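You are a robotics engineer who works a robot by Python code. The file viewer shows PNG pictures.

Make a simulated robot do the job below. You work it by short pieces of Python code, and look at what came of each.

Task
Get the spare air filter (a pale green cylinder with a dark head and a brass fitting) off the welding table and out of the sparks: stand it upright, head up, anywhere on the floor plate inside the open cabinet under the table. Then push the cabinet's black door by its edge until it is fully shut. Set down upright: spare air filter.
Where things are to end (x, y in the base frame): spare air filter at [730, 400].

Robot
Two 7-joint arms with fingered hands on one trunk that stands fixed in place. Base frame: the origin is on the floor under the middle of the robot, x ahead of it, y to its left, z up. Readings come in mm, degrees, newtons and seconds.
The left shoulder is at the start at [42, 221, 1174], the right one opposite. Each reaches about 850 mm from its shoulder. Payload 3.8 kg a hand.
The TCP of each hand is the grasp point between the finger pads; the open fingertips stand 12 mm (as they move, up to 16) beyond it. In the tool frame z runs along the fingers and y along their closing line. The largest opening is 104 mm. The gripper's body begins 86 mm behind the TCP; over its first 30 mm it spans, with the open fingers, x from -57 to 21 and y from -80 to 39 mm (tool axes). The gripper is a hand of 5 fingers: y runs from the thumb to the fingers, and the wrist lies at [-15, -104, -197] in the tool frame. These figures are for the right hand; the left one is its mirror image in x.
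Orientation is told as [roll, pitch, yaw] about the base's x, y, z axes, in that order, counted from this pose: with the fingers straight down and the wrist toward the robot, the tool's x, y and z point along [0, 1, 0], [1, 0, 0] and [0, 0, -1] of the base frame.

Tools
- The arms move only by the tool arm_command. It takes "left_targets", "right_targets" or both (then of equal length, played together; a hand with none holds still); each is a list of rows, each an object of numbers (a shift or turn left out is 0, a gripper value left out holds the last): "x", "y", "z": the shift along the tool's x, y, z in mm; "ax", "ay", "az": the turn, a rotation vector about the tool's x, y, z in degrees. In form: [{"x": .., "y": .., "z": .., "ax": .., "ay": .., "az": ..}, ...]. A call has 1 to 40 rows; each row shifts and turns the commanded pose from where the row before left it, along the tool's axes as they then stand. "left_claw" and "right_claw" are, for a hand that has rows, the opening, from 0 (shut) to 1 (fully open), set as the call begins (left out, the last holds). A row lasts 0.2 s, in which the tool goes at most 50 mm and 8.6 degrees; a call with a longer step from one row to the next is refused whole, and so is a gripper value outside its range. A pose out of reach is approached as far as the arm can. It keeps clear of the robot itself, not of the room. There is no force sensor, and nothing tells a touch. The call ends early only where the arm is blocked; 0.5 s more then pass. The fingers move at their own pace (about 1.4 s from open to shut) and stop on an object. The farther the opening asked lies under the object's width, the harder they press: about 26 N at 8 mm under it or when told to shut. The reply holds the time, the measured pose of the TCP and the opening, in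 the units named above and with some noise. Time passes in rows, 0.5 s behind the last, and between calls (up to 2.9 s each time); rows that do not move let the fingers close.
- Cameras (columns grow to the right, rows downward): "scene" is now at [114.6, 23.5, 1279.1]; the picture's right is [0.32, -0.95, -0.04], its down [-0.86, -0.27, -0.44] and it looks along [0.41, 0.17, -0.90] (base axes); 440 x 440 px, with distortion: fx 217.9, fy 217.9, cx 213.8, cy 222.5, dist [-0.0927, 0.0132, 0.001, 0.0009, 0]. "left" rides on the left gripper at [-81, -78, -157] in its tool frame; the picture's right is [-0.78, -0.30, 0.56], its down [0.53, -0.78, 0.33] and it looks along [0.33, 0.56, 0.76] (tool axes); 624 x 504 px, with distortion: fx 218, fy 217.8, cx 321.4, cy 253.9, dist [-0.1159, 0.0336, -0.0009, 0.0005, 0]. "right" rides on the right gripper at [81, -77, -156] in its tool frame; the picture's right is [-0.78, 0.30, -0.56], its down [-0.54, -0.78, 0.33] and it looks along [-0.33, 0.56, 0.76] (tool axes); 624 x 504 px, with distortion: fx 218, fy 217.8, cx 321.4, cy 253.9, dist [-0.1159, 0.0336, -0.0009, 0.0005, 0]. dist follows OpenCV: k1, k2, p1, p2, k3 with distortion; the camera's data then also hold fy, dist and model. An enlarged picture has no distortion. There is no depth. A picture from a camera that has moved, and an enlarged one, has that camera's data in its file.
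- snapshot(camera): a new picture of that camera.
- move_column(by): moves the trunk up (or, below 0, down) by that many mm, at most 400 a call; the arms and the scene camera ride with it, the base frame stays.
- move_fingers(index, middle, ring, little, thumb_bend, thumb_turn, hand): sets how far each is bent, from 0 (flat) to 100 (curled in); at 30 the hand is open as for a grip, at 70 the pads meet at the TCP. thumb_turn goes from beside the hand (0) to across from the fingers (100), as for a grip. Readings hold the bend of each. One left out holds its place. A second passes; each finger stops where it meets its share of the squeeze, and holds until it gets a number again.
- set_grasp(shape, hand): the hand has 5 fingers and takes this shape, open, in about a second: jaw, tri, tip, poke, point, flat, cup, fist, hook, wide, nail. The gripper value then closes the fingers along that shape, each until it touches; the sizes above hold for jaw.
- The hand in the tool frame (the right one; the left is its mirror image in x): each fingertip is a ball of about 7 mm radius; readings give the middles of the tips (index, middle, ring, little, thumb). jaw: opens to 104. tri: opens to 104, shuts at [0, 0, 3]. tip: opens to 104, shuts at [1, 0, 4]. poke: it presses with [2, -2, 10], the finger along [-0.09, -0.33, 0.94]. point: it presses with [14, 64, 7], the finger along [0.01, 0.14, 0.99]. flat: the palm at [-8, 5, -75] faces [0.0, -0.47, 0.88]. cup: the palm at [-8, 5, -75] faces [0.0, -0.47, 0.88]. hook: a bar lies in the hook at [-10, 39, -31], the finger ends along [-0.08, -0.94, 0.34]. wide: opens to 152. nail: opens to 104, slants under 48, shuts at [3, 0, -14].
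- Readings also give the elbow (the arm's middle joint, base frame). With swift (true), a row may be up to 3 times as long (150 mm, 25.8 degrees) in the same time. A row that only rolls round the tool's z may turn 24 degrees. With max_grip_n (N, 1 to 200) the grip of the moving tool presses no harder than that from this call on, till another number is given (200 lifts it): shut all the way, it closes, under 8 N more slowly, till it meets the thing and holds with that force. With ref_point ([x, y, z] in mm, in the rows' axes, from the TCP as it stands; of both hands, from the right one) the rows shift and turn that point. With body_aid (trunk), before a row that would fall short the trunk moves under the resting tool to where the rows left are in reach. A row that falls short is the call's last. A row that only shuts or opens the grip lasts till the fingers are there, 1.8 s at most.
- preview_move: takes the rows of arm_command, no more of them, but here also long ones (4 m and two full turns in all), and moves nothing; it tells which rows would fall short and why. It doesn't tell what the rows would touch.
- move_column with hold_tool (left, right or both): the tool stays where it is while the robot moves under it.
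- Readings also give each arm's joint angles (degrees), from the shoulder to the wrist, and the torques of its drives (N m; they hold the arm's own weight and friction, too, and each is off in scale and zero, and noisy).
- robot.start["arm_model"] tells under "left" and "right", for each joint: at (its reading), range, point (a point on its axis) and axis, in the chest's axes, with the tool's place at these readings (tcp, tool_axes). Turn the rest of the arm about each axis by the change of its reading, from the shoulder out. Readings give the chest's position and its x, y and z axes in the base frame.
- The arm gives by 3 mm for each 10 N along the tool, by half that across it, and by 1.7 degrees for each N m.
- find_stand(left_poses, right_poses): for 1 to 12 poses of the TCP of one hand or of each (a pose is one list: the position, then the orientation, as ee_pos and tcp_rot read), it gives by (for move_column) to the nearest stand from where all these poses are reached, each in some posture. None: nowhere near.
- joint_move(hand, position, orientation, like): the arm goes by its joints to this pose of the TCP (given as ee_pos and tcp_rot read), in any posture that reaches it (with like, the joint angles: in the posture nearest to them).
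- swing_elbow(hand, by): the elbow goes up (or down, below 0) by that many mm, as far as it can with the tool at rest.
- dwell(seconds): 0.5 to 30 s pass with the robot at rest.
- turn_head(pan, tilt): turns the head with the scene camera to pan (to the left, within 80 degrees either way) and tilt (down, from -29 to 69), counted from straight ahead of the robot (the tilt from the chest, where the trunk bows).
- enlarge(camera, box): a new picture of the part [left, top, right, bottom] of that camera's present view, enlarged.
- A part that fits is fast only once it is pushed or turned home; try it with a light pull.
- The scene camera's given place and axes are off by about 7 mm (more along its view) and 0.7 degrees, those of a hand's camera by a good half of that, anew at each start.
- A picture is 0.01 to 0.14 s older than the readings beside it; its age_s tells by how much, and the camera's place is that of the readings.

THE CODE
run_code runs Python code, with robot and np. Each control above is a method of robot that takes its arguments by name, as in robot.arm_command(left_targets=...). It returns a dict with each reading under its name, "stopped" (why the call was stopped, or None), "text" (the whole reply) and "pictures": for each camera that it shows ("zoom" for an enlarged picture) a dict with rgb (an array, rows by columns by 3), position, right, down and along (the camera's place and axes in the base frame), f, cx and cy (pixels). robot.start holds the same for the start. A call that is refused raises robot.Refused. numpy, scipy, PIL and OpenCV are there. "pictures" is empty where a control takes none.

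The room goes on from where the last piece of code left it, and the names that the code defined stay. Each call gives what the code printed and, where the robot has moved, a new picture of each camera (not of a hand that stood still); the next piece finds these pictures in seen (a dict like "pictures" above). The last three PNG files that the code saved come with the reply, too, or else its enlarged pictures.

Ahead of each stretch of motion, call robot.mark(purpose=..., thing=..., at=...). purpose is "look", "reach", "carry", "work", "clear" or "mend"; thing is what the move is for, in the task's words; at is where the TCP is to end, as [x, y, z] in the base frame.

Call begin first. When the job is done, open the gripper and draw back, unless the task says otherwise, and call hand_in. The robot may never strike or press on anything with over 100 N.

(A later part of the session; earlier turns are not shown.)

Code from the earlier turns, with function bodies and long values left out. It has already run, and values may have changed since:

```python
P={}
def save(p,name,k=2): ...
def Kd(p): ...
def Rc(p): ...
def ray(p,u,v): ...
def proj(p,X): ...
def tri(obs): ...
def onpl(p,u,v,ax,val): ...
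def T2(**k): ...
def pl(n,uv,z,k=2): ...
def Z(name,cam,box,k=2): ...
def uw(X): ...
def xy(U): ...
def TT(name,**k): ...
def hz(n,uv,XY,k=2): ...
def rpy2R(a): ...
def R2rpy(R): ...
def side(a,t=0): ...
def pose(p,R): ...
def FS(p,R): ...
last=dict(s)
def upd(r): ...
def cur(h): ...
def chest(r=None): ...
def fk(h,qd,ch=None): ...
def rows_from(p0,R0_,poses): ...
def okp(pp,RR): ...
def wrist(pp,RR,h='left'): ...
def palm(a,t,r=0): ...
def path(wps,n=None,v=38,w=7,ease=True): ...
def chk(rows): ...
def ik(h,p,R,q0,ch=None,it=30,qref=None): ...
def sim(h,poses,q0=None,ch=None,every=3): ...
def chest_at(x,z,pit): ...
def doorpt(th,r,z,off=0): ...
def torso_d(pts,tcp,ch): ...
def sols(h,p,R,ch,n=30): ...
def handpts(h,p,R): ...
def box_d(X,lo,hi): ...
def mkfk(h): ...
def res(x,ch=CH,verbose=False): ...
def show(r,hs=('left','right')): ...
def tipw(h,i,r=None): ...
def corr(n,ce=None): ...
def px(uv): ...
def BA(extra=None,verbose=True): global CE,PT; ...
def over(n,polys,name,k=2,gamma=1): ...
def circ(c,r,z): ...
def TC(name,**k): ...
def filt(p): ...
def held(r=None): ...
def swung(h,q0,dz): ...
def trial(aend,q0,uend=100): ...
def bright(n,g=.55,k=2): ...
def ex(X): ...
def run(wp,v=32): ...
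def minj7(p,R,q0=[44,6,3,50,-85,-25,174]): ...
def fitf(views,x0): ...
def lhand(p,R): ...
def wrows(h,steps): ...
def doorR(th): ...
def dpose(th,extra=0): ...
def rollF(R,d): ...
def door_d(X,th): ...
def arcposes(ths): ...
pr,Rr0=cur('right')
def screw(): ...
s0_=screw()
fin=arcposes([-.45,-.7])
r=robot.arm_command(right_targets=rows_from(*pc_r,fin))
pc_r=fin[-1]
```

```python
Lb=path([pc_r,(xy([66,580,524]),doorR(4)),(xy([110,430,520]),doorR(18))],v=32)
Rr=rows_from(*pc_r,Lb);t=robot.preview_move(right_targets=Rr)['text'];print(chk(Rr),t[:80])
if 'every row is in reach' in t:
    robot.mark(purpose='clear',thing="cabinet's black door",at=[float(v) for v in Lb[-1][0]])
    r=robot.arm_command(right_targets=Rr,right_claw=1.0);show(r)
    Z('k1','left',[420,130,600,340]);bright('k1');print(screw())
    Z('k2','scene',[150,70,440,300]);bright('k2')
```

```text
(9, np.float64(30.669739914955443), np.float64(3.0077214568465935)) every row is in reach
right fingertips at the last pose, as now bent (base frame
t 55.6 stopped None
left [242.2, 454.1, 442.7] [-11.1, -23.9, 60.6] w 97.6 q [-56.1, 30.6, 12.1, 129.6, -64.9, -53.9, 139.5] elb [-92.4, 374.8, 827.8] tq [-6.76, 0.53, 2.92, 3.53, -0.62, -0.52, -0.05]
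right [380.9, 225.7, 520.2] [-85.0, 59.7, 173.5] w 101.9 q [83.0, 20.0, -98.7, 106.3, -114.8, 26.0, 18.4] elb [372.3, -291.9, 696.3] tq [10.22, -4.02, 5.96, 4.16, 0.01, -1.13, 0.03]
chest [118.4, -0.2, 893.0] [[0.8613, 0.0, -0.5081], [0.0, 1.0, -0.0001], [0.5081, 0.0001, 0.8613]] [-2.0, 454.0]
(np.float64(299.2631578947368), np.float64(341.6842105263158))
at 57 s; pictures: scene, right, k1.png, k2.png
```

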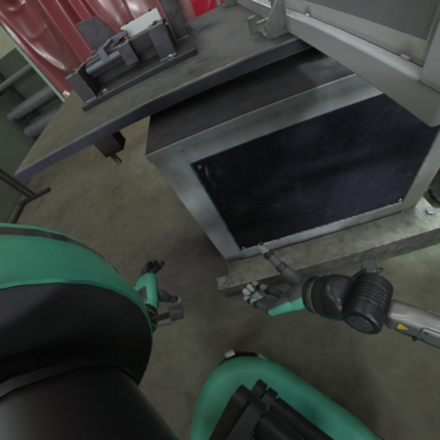

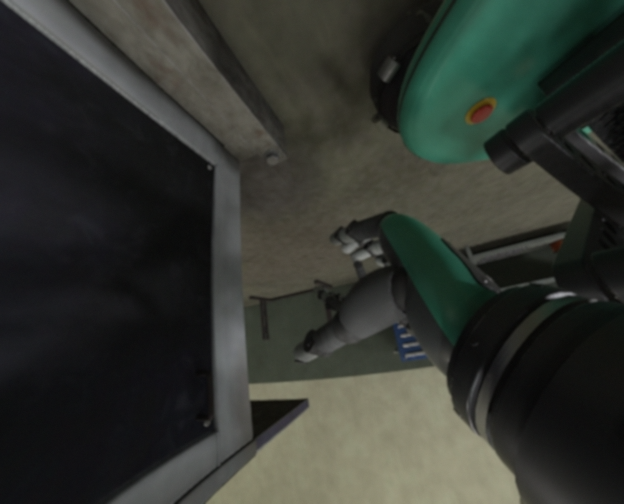

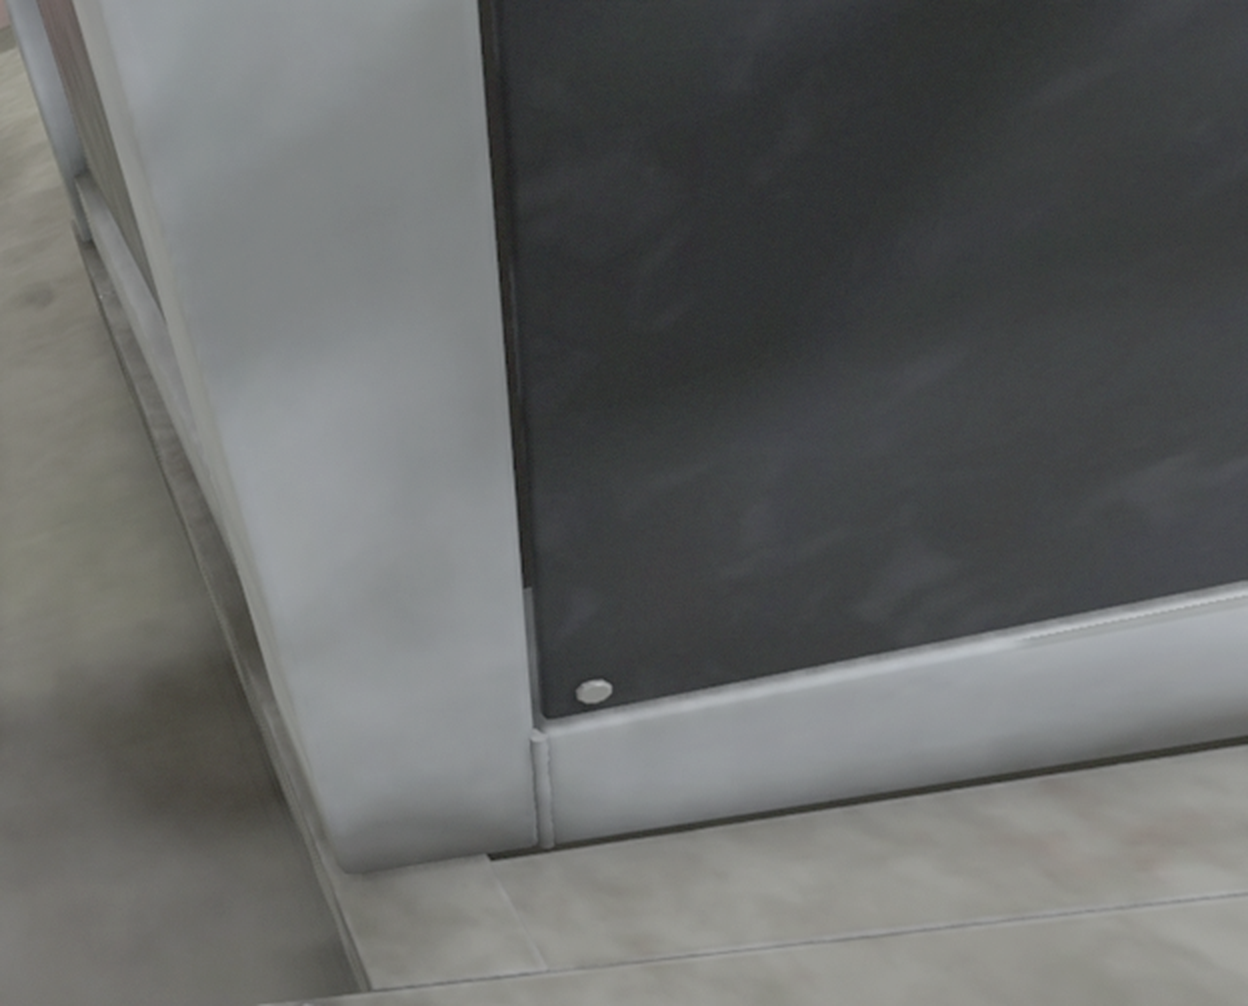

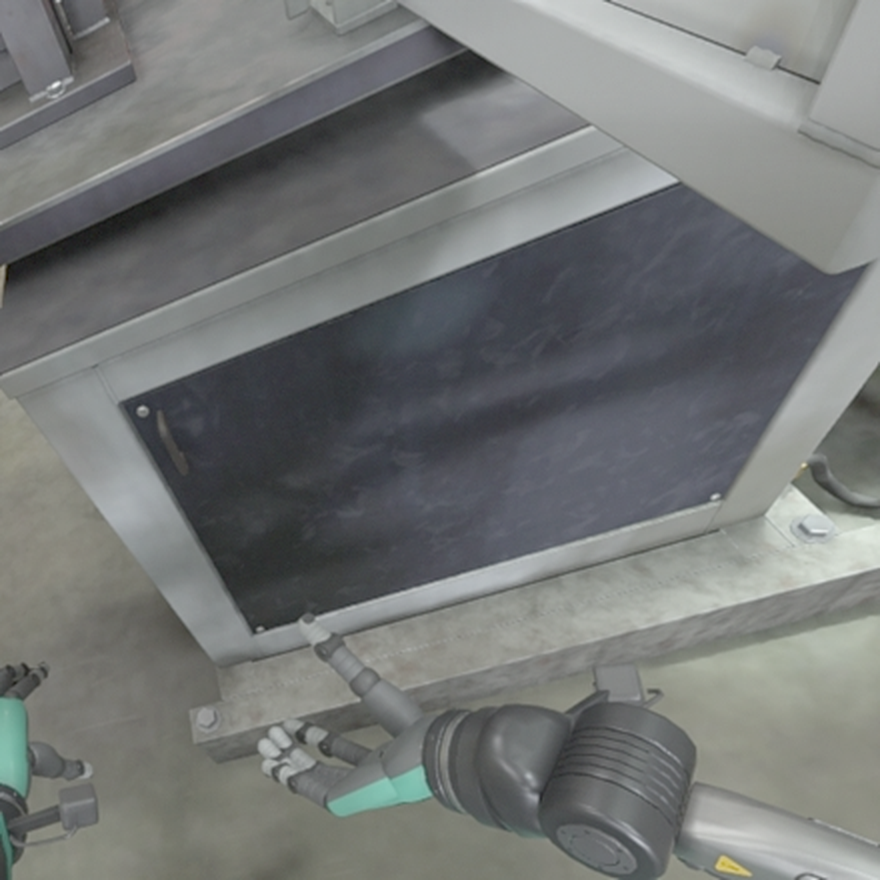

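Request:
hand_in()

```text
Handed in.
```

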